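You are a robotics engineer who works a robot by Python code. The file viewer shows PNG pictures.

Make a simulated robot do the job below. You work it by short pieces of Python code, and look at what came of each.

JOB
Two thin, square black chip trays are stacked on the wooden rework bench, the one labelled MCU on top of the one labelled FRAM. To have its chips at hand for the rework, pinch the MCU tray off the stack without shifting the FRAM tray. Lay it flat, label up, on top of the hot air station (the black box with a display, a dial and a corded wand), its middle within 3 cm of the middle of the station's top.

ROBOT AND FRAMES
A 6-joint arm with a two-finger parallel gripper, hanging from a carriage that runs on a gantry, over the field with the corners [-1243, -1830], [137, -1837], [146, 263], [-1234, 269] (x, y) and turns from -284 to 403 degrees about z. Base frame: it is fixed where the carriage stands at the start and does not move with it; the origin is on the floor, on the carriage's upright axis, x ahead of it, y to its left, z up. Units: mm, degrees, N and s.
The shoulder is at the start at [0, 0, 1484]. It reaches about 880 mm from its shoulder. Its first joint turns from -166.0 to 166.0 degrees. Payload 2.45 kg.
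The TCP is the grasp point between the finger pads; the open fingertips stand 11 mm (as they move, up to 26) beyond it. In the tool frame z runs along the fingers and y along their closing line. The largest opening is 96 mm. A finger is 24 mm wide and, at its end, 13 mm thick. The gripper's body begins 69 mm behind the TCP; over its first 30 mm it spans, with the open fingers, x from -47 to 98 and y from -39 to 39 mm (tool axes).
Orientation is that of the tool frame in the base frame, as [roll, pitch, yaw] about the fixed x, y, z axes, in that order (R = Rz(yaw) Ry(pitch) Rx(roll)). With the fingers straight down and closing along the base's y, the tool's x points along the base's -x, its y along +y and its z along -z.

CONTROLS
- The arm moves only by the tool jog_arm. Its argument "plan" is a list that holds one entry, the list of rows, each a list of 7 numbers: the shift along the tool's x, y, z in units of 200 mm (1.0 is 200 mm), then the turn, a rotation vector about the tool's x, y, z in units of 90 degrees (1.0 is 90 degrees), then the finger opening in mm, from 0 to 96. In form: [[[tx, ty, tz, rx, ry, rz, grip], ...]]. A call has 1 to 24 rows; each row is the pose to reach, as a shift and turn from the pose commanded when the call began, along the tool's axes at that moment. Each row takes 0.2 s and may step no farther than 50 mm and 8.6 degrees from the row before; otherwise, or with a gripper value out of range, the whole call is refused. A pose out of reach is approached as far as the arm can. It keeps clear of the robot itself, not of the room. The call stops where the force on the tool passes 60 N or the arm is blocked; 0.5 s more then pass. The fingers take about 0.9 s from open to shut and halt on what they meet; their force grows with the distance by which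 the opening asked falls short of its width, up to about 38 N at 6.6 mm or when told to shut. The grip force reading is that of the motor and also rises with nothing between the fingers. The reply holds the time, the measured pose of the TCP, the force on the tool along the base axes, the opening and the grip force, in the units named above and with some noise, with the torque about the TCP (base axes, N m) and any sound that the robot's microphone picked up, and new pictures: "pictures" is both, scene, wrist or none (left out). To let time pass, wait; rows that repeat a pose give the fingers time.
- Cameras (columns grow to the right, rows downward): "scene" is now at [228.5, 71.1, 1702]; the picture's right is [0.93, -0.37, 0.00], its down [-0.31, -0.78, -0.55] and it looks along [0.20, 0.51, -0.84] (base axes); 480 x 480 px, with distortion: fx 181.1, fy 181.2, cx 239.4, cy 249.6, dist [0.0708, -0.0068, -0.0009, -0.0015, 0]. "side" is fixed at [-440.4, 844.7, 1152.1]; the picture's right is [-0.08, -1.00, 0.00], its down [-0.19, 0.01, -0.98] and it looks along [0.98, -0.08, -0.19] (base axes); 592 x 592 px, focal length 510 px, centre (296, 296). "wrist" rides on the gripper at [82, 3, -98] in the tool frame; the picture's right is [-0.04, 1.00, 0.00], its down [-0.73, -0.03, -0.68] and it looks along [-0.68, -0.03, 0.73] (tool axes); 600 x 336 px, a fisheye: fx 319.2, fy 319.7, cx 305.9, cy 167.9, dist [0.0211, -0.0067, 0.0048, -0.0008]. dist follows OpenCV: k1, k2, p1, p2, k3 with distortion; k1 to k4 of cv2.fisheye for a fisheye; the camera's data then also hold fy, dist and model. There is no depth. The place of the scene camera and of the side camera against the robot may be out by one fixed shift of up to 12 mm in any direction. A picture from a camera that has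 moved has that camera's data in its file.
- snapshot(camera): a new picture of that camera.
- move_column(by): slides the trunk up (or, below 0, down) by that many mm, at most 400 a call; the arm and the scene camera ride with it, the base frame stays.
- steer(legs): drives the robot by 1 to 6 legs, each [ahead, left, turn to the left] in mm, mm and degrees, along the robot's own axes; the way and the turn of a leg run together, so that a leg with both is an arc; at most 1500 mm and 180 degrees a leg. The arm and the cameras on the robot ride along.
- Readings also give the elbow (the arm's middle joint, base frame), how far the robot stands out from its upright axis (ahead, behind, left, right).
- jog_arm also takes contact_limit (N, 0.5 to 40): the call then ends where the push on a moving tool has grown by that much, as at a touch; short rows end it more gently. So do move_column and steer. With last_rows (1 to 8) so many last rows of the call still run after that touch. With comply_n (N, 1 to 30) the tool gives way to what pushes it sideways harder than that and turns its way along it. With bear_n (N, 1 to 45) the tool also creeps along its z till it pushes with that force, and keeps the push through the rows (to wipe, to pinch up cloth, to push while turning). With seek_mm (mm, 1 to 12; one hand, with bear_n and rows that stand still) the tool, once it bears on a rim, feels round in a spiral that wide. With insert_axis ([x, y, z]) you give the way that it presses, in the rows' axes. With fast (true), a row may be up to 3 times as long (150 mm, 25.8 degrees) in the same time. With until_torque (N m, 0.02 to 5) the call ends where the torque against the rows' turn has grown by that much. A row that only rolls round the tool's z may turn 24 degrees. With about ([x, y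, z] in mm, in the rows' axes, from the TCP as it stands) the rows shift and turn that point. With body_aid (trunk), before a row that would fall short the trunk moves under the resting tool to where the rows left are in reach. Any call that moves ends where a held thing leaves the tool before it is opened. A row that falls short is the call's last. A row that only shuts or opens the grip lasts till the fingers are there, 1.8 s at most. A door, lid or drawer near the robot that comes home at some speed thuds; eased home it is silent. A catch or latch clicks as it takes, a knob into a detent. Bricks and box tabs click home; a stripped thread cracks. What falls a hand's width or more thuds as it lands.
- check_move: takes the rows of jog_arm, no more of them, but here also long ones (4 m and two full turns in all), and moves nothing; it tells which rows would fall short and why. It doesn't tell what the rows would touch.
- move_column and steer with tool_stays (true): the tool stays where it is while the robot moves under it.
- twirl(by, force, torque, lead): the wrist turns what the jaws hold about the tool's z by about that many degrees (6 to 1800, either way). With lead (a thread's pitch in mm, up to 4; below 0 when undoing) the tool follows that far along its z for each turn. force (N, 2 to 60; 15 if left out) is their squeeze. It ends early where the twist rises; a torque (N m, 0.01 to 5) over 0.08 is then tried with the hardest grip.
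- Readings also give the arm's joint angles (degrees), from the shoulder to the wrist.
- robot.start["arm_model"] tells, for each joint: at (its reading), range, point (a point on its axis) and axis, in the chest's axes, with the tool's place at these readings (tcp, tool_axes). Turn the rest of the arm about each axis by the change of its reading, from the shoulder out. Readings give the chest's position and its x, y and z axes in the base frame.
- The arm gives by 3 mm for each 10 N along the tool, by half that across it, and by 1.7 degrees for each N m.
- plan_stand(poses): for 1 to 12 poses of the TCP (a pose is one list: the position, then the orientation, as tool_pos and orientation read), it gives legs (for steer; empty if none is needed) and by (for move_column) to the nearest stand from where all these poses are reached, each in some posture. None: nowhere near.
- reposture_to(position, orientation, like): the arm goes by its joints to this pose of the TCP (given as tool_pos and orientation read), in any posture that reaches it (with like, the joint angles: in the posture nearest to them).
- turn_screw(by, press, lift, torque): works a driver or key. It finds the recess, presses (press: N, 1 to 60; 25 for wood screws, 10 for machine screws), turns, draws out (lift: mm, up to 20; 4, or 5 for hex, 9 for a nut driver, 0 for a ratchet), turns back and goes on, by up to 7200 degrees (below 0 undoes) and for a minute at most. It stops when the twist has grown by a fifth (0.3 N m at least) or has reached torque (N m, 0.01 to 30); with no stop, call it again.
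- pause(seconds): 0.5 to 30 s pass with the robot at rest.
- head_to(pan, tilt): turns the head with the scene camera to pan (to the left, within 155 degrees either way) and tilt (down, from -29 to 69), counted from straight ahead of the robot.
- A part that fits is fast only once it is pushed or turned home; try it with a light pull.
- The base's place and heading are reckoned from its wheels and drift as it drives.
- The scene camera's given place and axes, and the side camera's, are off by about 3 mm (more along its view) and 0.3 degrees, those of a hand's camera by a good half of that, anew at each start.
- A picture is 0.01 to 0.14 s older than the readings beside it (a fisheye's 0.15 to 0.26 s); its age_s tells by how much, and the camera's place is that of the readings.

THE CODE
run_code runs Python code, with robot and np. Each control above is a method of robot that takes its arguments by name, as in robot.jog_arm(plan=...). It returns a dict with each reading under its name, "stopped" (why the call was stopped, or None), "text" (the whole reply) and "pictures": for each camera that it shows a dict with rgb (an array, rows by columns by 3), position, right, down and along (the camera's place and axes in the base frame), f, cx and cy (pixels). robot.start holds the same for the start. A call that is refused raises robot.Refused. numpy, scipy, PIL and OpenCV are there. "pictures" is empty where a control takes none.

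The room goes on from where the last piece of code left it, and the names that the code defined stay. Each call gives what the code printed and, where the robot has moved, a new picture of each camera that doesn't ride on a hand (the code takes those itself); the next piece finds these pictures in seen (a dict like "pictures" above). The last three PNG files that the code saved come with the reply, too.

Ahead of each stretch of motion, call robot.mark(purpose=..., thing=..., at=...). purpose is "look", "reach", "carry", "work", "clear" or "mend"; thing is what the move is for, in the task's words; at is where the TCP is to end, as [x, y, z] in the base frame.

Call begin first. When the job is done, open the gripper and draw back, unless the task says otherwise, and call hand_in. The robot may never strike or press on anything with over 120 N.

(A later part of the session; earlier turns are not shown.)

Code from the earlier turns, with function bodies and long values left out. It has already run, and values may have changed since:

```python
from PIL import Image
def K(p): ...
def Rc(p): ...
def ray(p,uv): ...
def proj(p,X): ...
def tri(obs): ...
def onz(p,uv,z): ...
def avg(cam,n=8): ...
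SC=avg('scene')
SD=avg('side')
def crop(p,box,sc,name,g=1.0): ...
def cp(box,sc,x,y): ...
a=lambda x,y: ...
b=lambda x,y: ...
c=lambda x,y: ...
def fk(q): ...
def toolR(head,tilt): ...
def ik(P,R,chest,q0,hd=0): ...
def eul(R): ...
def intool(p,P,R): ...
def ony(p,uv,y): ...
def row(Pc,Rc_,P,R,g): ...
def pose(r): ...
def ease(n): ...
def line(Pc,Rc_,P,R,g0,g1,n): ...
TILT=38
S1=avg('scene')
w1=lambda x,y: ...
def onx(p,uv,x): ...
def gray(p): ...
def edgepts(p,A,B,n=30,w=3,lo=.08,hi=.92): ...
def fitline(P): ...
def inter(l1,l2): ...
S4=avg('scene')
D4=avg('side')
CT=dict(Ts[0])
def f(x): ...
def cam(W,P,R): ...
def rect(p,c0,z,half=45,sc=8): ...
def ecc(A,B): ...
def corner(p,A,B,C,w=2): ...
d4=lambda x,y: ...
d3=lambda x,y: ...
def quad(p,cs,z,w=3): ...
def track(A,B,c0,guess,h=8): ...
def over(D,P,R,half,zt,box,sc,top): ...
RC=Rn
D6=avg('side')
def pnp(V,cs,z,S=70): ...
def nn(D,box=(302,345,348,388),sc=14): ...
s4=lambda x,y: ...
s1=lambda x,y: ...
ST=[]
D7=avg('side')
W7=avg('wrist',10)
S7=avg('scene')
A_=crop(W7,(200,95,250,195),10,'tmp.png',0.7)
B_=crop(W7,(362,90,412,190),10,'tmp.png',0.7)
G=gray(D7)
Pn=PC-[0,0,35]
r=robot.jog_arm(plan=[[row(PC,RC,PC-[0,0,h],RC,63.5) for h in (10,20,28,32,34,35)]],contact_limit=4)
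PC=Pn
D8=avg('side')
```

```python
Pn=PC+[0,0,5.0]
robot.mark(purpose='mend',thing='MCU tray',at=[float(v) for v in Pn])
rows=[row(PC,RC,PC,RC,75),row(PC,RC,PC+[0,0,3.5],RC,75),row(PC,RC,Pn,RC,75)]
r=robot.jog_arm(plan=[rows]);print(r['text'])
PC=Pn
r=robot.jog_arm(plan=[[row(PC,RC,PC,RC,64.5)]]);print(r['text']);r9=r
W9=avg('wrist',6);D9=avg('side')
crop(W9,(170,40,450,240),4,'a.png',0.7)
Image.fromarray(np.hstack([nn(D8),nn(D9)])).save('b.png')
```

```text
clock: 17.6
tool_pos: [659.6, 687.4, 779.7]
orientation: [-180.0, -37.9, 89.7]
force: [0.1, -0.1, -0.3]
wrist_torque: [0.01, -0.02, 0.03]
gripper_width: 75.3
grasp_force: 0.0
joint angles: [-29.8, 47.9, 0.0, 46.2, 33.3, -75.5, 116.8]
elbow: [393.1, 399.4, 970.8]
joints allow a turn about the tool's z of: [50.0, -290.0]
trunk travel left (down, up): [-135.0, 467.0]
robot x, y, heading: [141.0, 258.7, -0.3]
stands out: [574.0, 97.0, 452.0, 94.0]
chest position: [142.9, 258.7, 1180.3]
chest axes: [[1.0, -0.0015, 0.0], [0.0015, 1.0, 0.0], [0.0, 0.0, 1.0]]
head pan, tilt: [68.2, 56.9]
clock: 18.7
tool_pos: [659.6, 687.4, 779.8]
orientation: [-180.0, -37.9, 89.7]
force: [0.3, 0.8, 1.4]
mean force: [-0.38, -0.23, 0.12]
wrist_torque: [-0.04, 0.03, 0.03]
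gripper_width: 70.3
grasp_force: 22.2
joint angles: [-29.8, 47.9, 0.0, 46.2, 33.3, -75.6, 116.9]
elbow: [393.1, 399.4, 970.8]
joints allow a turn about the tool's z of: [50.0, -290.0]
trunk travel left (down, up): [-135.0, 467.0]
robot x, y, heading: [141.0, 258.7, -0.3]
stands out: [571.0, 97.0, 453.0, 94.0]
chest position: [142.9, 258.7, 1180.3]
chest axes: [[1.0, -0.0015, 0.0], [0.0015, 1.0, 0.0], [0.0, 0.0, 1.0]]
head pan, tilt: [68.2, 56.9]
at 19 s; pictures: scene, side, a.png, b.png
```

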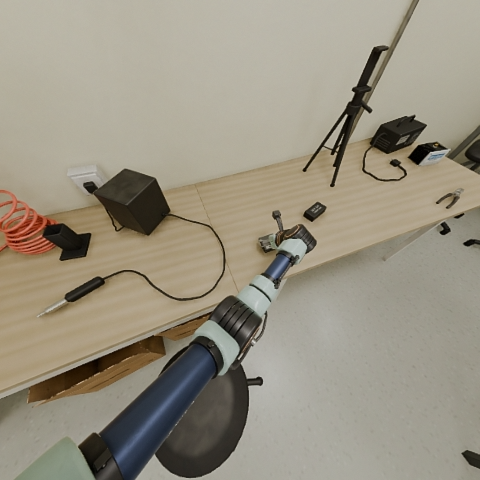

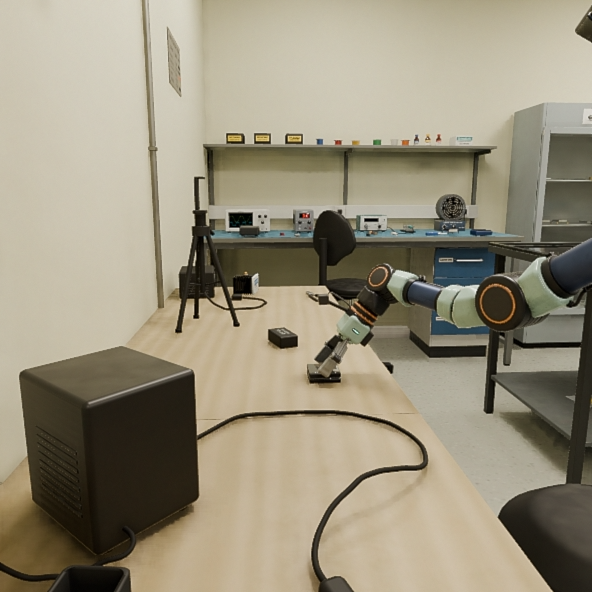

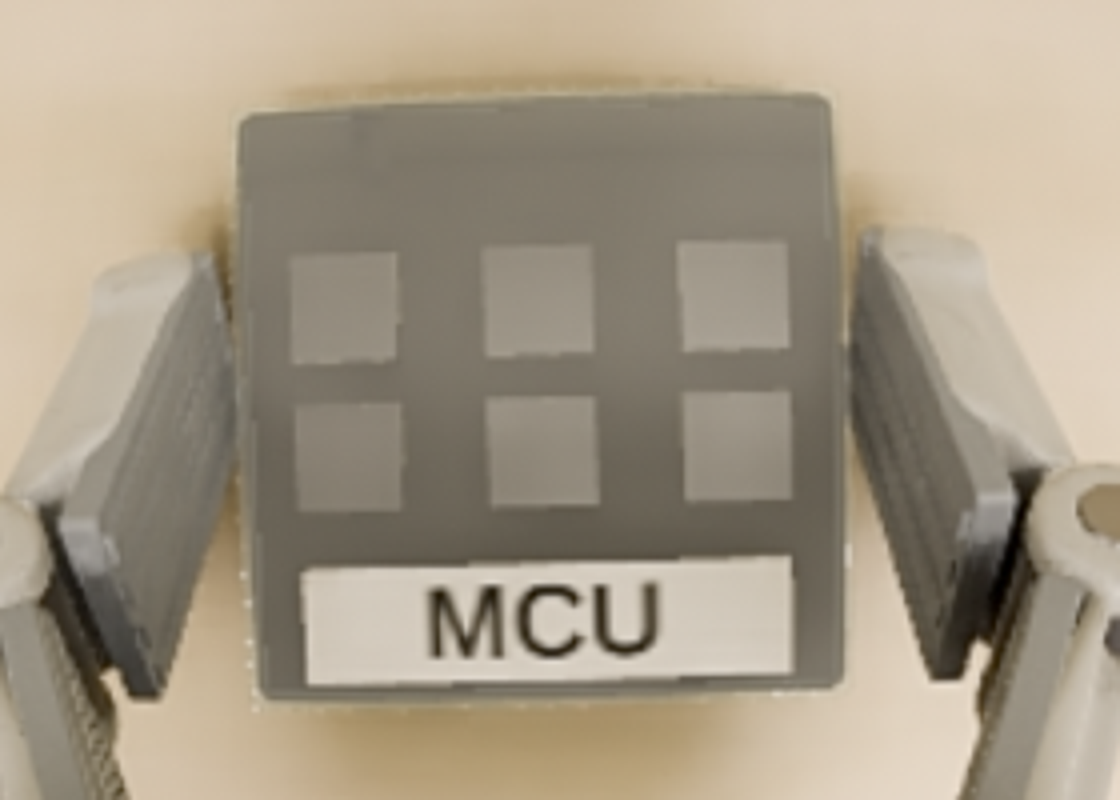

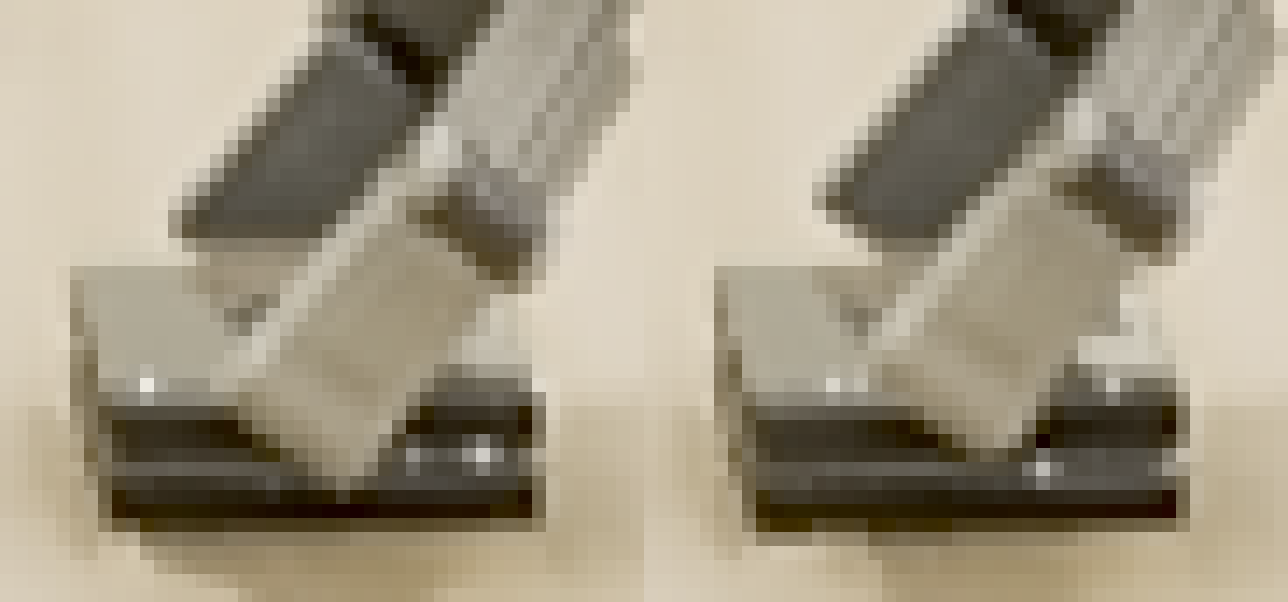

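```python
robot.mark(purpose='carry',thing='MCU tray',at=[195,1029,957])
GR=64.5
PG=PC.copy()
r=robot.jog_arm(plan=[[row(PC,RC,PC+[0,0,h],RC,GR) for h in (3,9,18)]]);print(r['text'])
PC=PC+[0,0,18]
W10=avg('wrist',4);D10=avg('side')
crop(W10,(170,40,450,240),4,'a.png',0.7)
Image.fromarray(np.hstack([nn(D4),nn(D10)])).save('b.png')
```

```text
clock: 19.8
tool_pos: [659.6, 687.0, 799.6]
orientation: [-180.0, -37.9, 89.7]
force: [0.2, -0.3, 0.4]
wrist_torque: [-0.03, 0.0, 0.0]
gripper_width: 70.3
grasp_force: 22.6
joint angles: [-29.8, 47.9, 0.0, 49.7, 32.9, -78.4, 118.8]
elbow: [393.1, 399.4, 970.8]
joints allow a turn about the tool's z of: [50.0, -290.0]
trunk travel left (down, up): [-135.0, 467.0]
robot x, y, heading: [141.0, 258.7, -0.3]
stands out: [571.0, 97.0, 453.0, 94.0]
chest position: [142.9, 258.7, 1180.3]
chest axes: [[1.0, -0.0015, 0.0], [0.0015, 1.0, 0.0], [0.0, 0.0, 1.0]]
head pan, tilt: [68.2, 56.9]
at 20 s; pictures: scene, side, a.png, b.png
```

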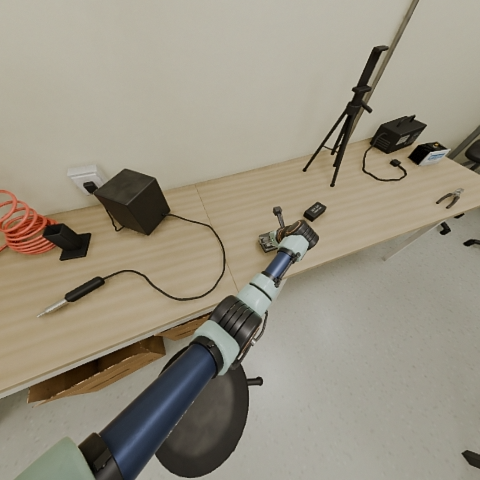

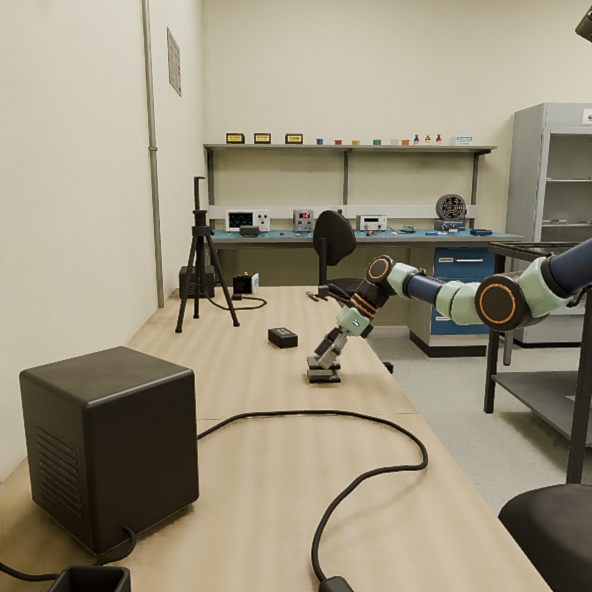

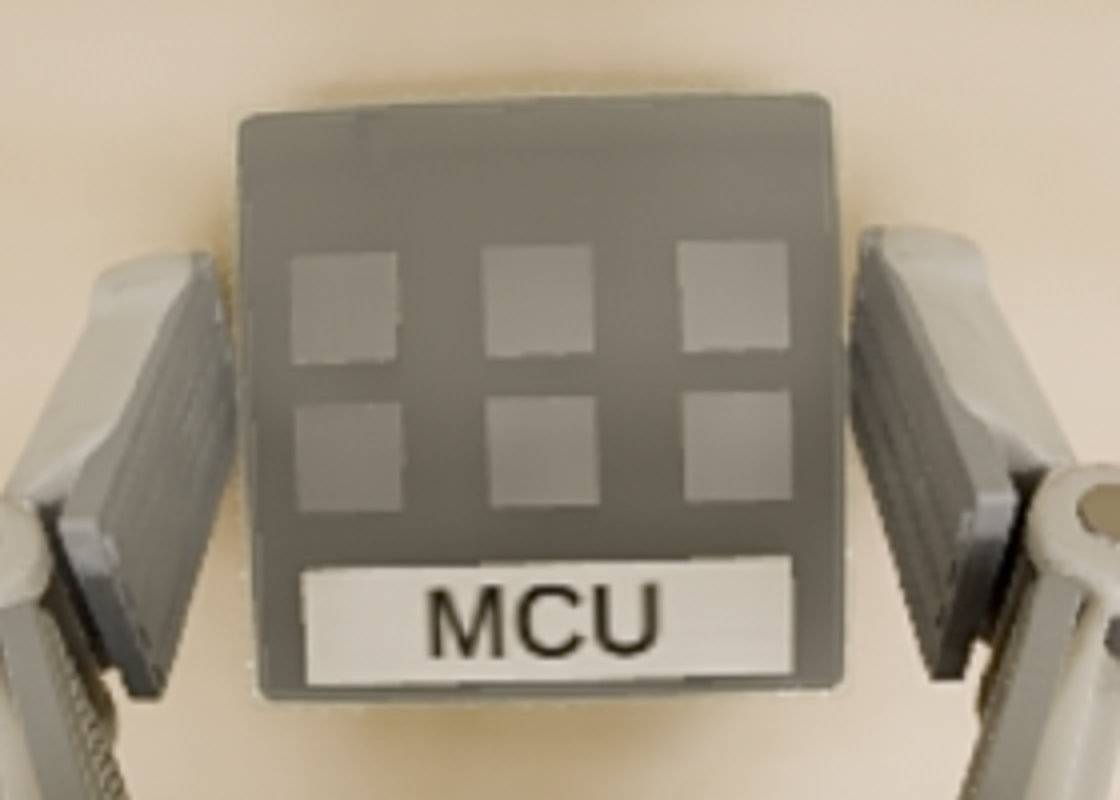

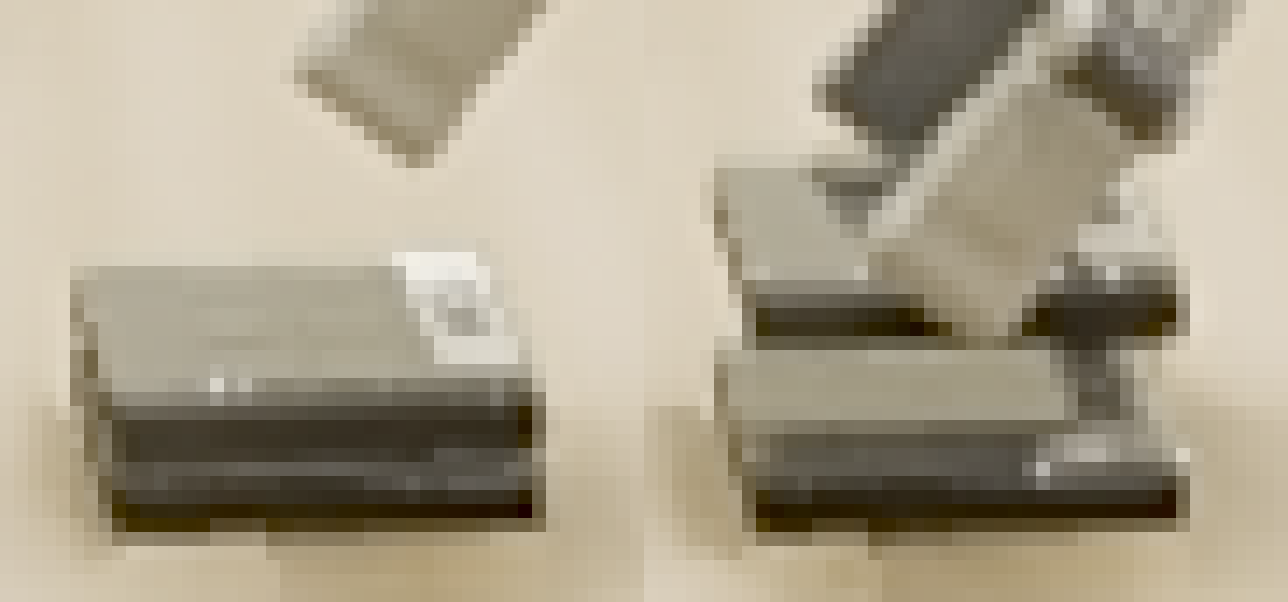

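```python
Pe=np.array([196,1027,985.]);Re=toolR(97,TILT)
B=[PC,PC+[-15,10,170],np.array([400,880,1015.]),Pe]
tt=np.linspace(0,1,400)[:,None]
cv=(1-tt)**3*B[0]+3*(1-tt)**2*tt*B[1]+3*(1-tt)*tt**2*B[2]+tt**3*B[3]
sl=np.r_[0,np.cumsum(np.linalg.norm(np.diff(cv,axis=0),axis=1))]
n=24;t=np.arange(1,n+1)/n;us=.15*t+.85*(3*t*t-2*t**3)
pts=np.array([[np.interp(u*sl[-1],sl,cv[:,k]) for k in range(3)] for u in us])
rows=[row(PC,RC,p,toolR(89.6+7.4*u,TILT),GR) for p,u in zip(pts,us)]
q=r['joint angles']
for p,u in list(zip(pts,us))[2::3]:
    q,e,el=ik(p,toolR(89.6+7.4*u,TILT),np.array(r['chest position']),q);print(p.round(),q.round(),round(e,1),el.round())
print(np.linalg.norm(np.diff(pts,axis=0),axis=1).max())
ck=robot.check_move(plan=[rows])['text'];print(ck)
if ck.startswith('every row'):
    robot.mark(purpose='carry',thing='MCU tray',at=[196,1027,960])
    r=robot.jog_arm(plan=[rows]);print(r['text']);r11=r
    PC=Pe;RC=Re
```

```text
[653. 693. 833.] [-30.  48.   0.  56.  32. -84. 123.] 0.0 [390. 403. 969.]
[618. 718. 894.] [-34.  48.   0.  68.  31. -92. 131.] 0.0 [380. 419. 969.]
[548. 769. 946.] [-42.  48.   0.  78.  28. -98. 142.] 0.0 [356. 453. 971.]
[460. 835. 978.] [-54.  50.   0.  81.  24. -99. 151.] 0.0 [317. 495. 979.]
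[368. 902. 991.] [-65.  53.   0.  78.  18. -96. 158.] 0.0 [271. 535. 996.]
[286. 962. 993.] [-75.  58.   0.  67.  13. -89. 163.] 0.0 [ 228.  566. 1022.]
[ 225. 1006.  989.] [-81.  64.   0.  54.  10. -81. 166.] 0.0 [ 196.  588. 1055.]
[ 196. 1027.  985.] [-84.  68.   0.  44.   8. -75. 167.] 0.0 [ 180.  598. 1079.]
38.81875521623728
every row is in reach
clock: 25.1
tool_pos: [193.9, 1026.5, 984.9]
orientation: [179.6, -38.2, 97.3]
force: [0.0, -0.7, 0.1]
wrist_torque: [0.01, -0.01, 0.02]
gripper_width: 70.3
grasp_force: 22.9
joint angles: [-83.9, 67.5, 0.0, 44.6, 8.3, -74.8, 167.2]
elbow: [180.3, 596.1, 1079.5]
joints allow a turn about the tool's z of: [0.0, -340.0]
trunk travel left (down, up): [-135.0, 467.0]
robot x, y, heading: [141.0, 258.7, -0.3]
stands out: [333.0, 94.0, 797.0, 94.0]
chest position: [142.9, 258.6, 1180.3]
chest axes: [[1.0, -0.0015, 0.0], [0.0015, 1.0, -0.0001], [0.0, 0.0001, 1.0]]
head pan, tilt: [68.2, 56.9]
at 25 s; pictures: scene, side
```

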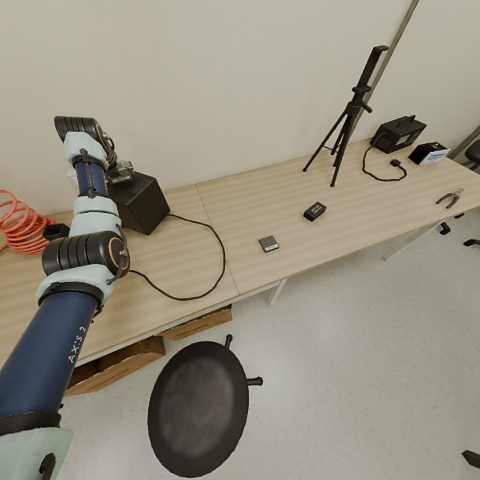

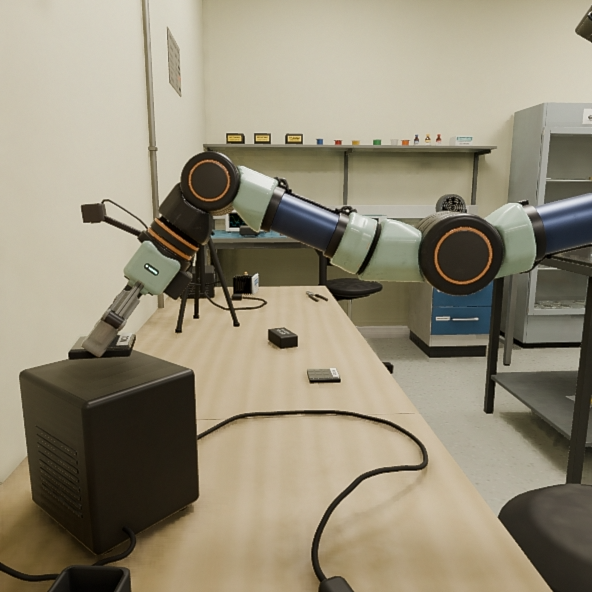

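```python
W11=avg('wrist');D11=avg('side')
crop(W11,(0,0,600,336),2,'a.png',0.7)
crop(D11,(10,300,210,430),6,'b.png',0.6)
```

```text
at 25 s; pictures: a.png, b.png
```

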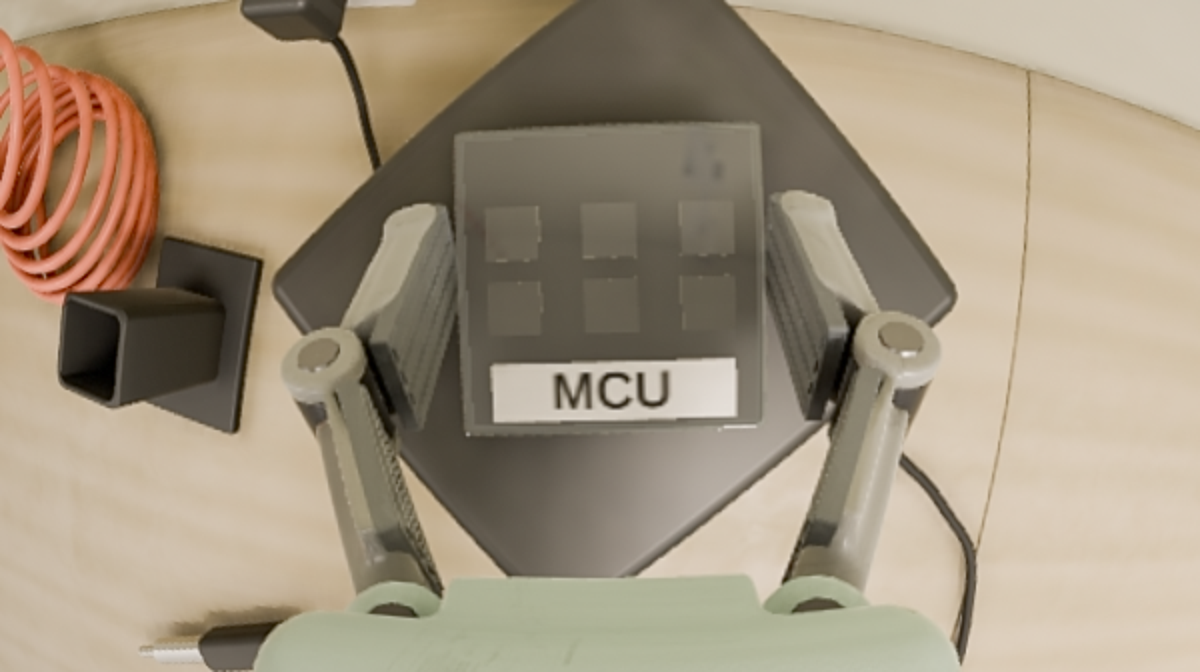

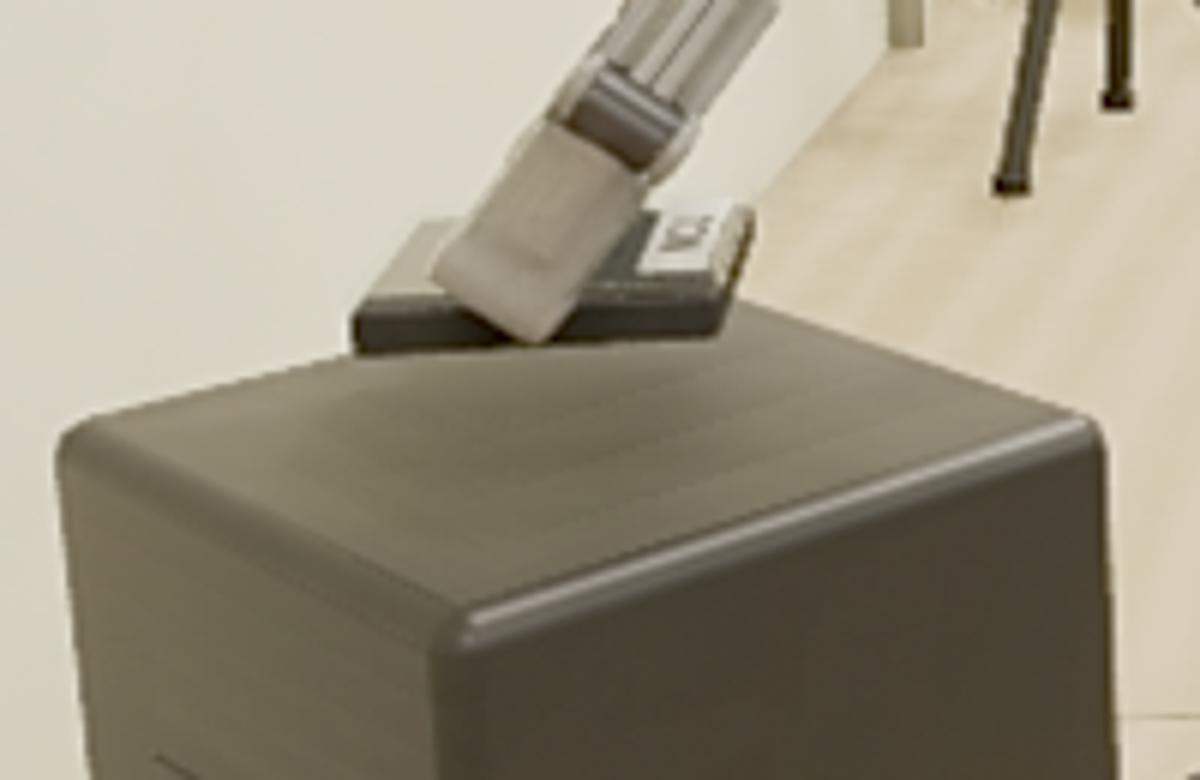

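```python
V11=cam(W11,PC,RC)
mid=(onz(V11,cp((0,0),2,272,285),928)+onz(V11,cp((0,0),2,958,298),928))/2
tc=np.mean([onz(V11,cp((0,0),2,*xy),968) for xy in [(454,132),(760,122),(764,427),(465,437)]],0)
print(mid,tc)
dxy=np.r_[(mid-tc)[:2],0]
if np.linalg.norm(dxy)<12:
    robot.mark(purpose='carry',thing='MCU tray',at=[float(PC[0]+dxy[0]),float(PC[1]+dxy[1]),959])
    hs=[4,8,12,16,19,21,23,24.5,26,27.5,29,30.5,32,33.5,35]
    P11=pose(r11)[0]
    r=robot.jog_arm(plan=[[row(PC,RC,PC+dxy*min(1,h/16)-[0,0,h],RC,GR) for h in hs]],contact_limit=2.5);print(r['text']);r12=r
    W12=avg('wrist',4);D12=avg('side')
    crop(W12,(0,0,600,336),2,'a.png',0.7)
    crop(D12,(50,320,160,395),10,'b.png',0.6)
```

```text
[ 194.29 1030.01  928.  ] [ 195.14 1032.16  968.  ]
clock: 27.8
tool_pos: [193.2, 1024.8, 960.1]
orientation: [179.7, -38.2, 97.3]
force: [0.7, -0.2, 0.4]
wrist_torque: [-0.03, 0.07, 0.04]
gripper_width: 70.3
grasp_force: 22.9
joint angles: [-84.0, 65.1, 0.0, 45.0, 8.4, -72.9, 166.9]
elbow: [181.2, 594.0, 1063.6]
joints allow a turn about the tool's z of: [0.0, -340.0]
trunk travel left (down, up): [-134.0, 468.0]
robot x, y, heading: [141.0, 258.7, -0.3]
stands out: [333.0, 94.0, 795.0, 94.0]
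chest position: [142.9, 258.7, 1180.3]
chest axes: [[1.0, -0.0015, 0.0], [0.0015, 1.0, 0.0], [0.0, 0.0, 1.0]]
head pan, tilt: [68.2, 56.9]
stopped in row 11: the force on the tool changed by as much as was asked; the commanded pose now lies on the row's line, as far along as the tool got
at 28 s; pictures: scene, side, a.png, b.png
```

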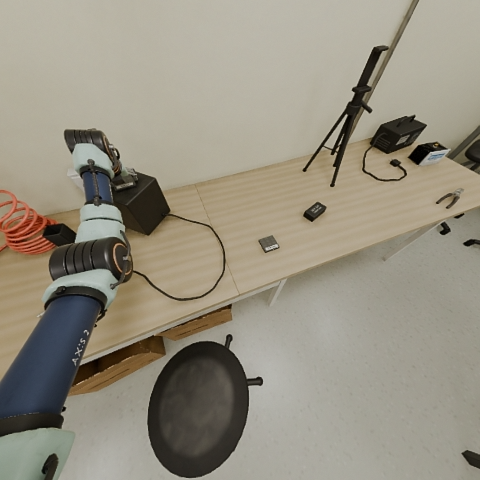

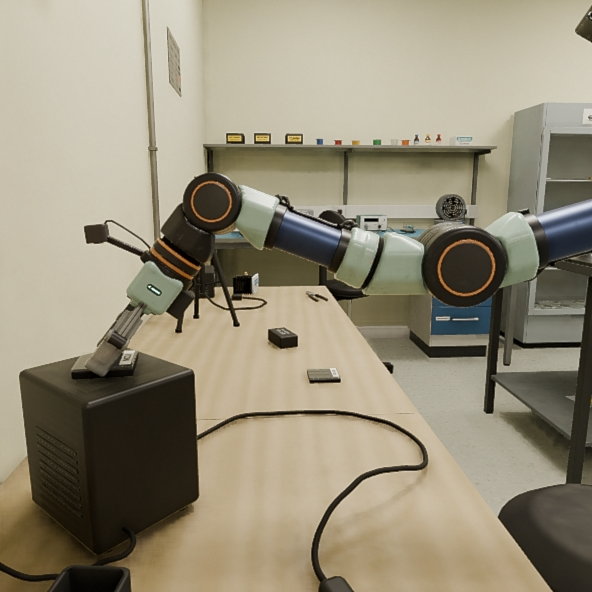

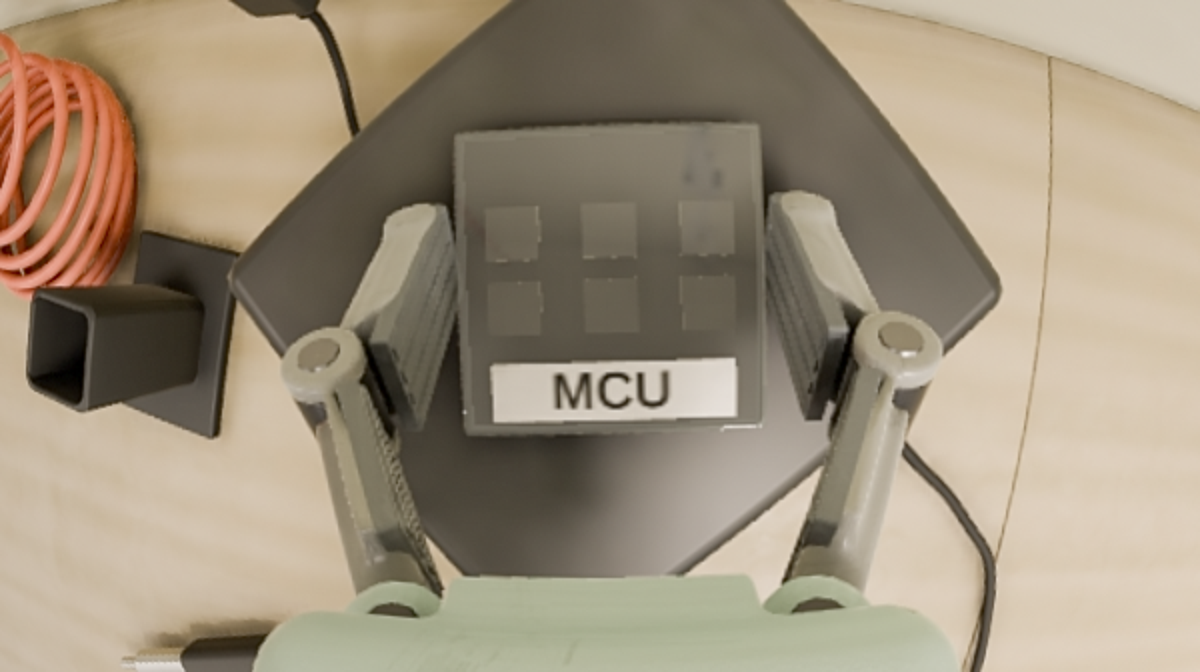

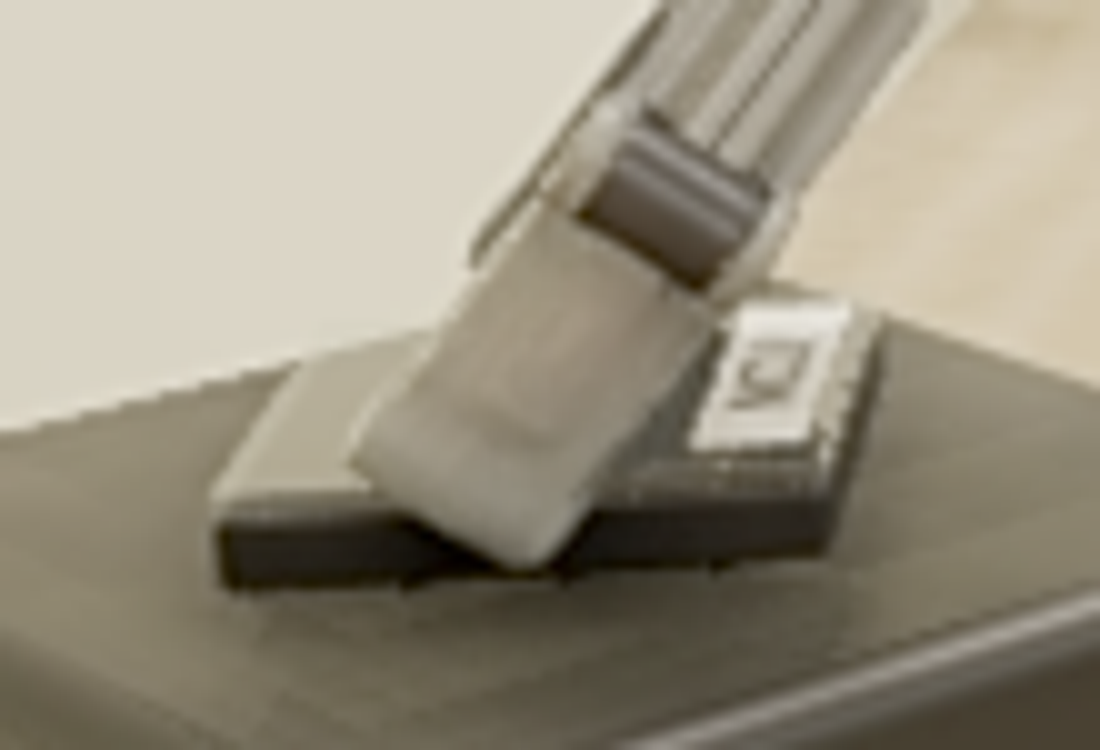

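```python
PC=pose(r12)[0]
back=-np.array([np.cos(np.radians(90)),np.sin(np.radians(90)),0])
end=PC+back*110+[0,0,110]
robot.mark(purpose='clear',thing='MCU tray',at=[float(v) for v in end])
rows=[row(PC,RC,PC,RC,86)]+[row(PC,RC,PC+back*d+[0,0,h],RC,g) for d,h,g in [(0,6,90),(5,20,96),(20,42,96),(45,67,96),(75,89,96),(98,103,96),(110,110,96)]]
ck=robot.check_move(plan=[rows])['text'];print(ck)
if ck.startswith('every row'):
    r=robot.jog_arm(plan=[rows]);print(r['text'])
    W13=avg('wrist',4);D13=avg('side');S13=avg('scene')
    crop(W13,(0,0,600,336),2,'a.png',0.7)
    crop(D13,(10,300,210,430),6,'b.png',0.6)
    Image.fromarray(np.hstack([nn(SD),nn(D13)])).save('c.png')
```

```text
every row is in reach
clock: 30.1
tool_pos: [195.6, 914.4, 1070.8]
orientation: [179.7, -38.2, 97.2]
force: [0.4, 0.1, 0.1]
wrist_torque: [-0.02, -0.04, 0.02]
gripper_width: 96.1
grasp_force: 0.0
joint angles: [-82.6, 57.1, 0.0, 87.1, 9.2, -106.7, 171.0]
elbow: [184.9, 573.5, 1019.3]
joints allow a turn about the tool's z of: [0.0, -340.0]
trunk travel left (down, up): [-134.0, 468.0]
robot x, y, heading: [141.0, 258.7, -0.3]
stands out: [333.0, 94.0, 680.0, 94.0]
chest position: [142.9, 258.7, 1180.3]
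chest axes: [[1.0, -0.0015, 0.0], [0.0015, 1.0, 0.0], [0.0, 0.0, 1.0]]
head pan, tilt: [68.2, 56.9]
at 30 s; pictures: scene, side, a.png, b.png, c.png
```

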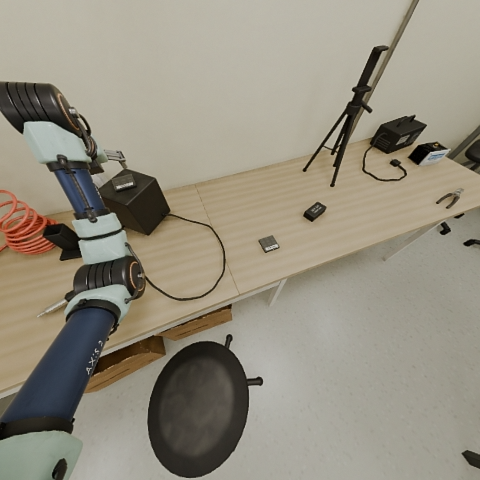

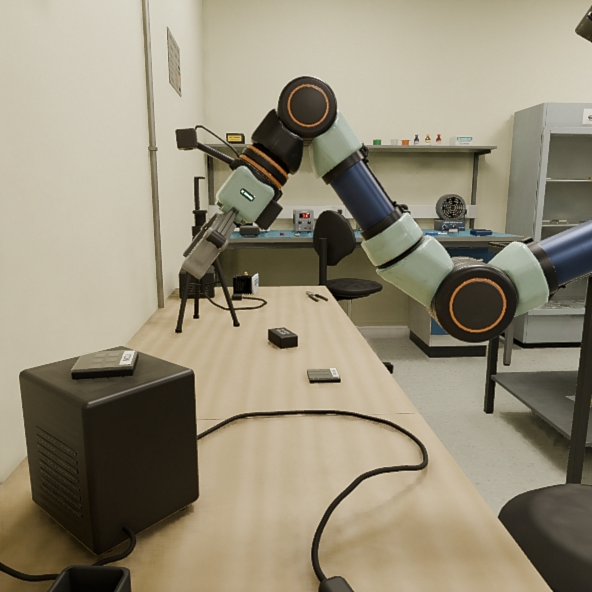

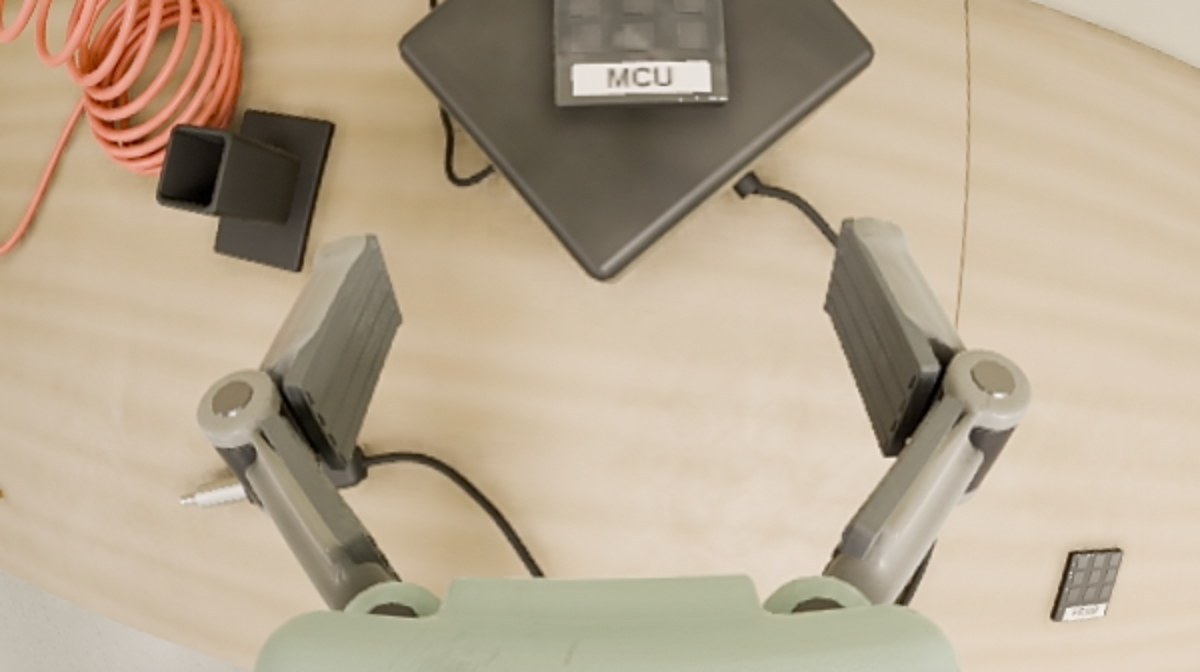

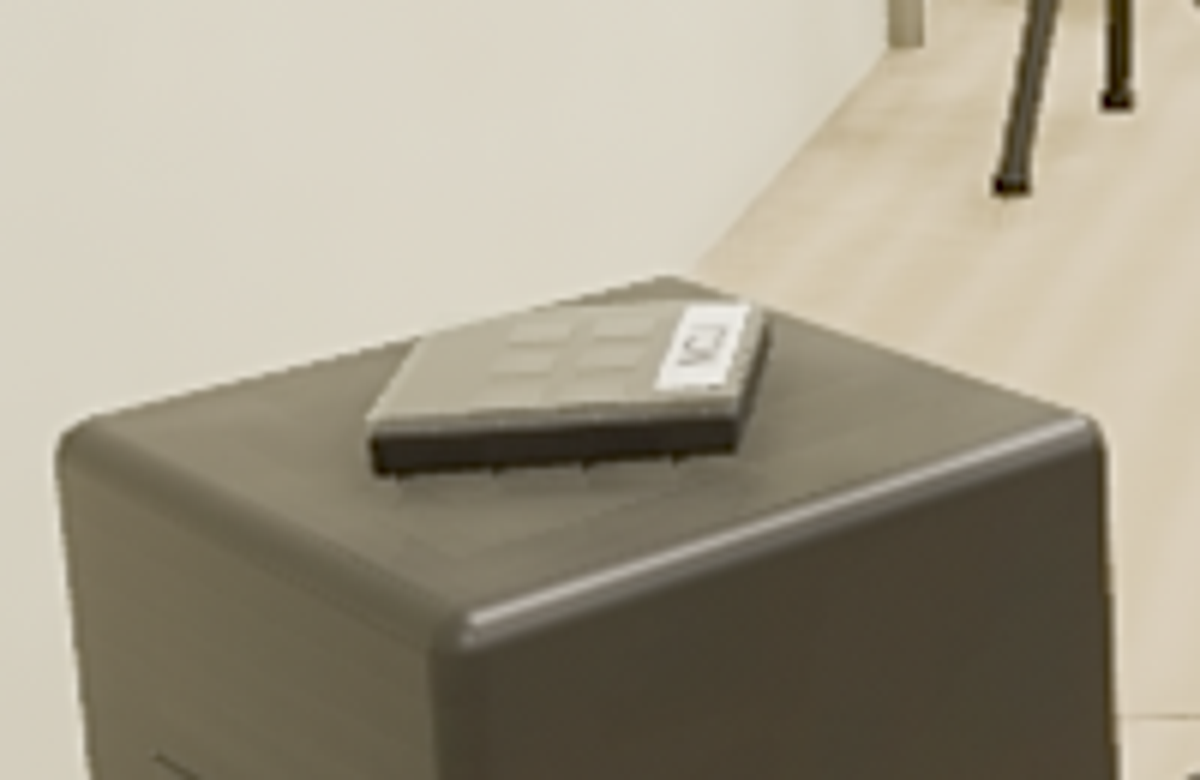

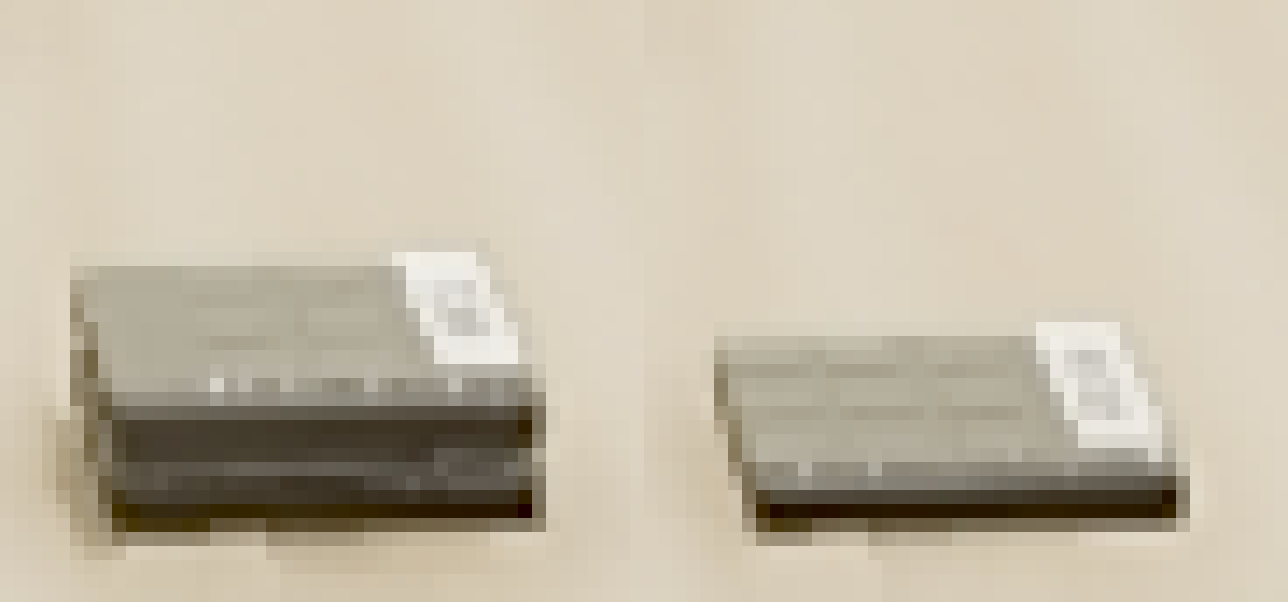

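```python
e=lambda x,y:cp((10,300),6,x,y)
T=np.array([onz(D13,e(*xy),947) for xy in [(365,425),(428,318),(772,300),(740,403)]])
S_=np.array([onz(D13,u,936) for u in [(20,372),(122,346),(194,370),(84,405)]])
print(T.mean(0),S_.mean(0),np.linalg.norm((T.mean(0)-S_.mean(0))[:2]))
```

```text
[ 198.69 1038.14  947.  ] [ 185.71 1034.37  936.  ] 13.517593210273109
at 30 s; pictures: none, as the robot has not moved
```

Request:
hand_in()

```text
Handed in.
```

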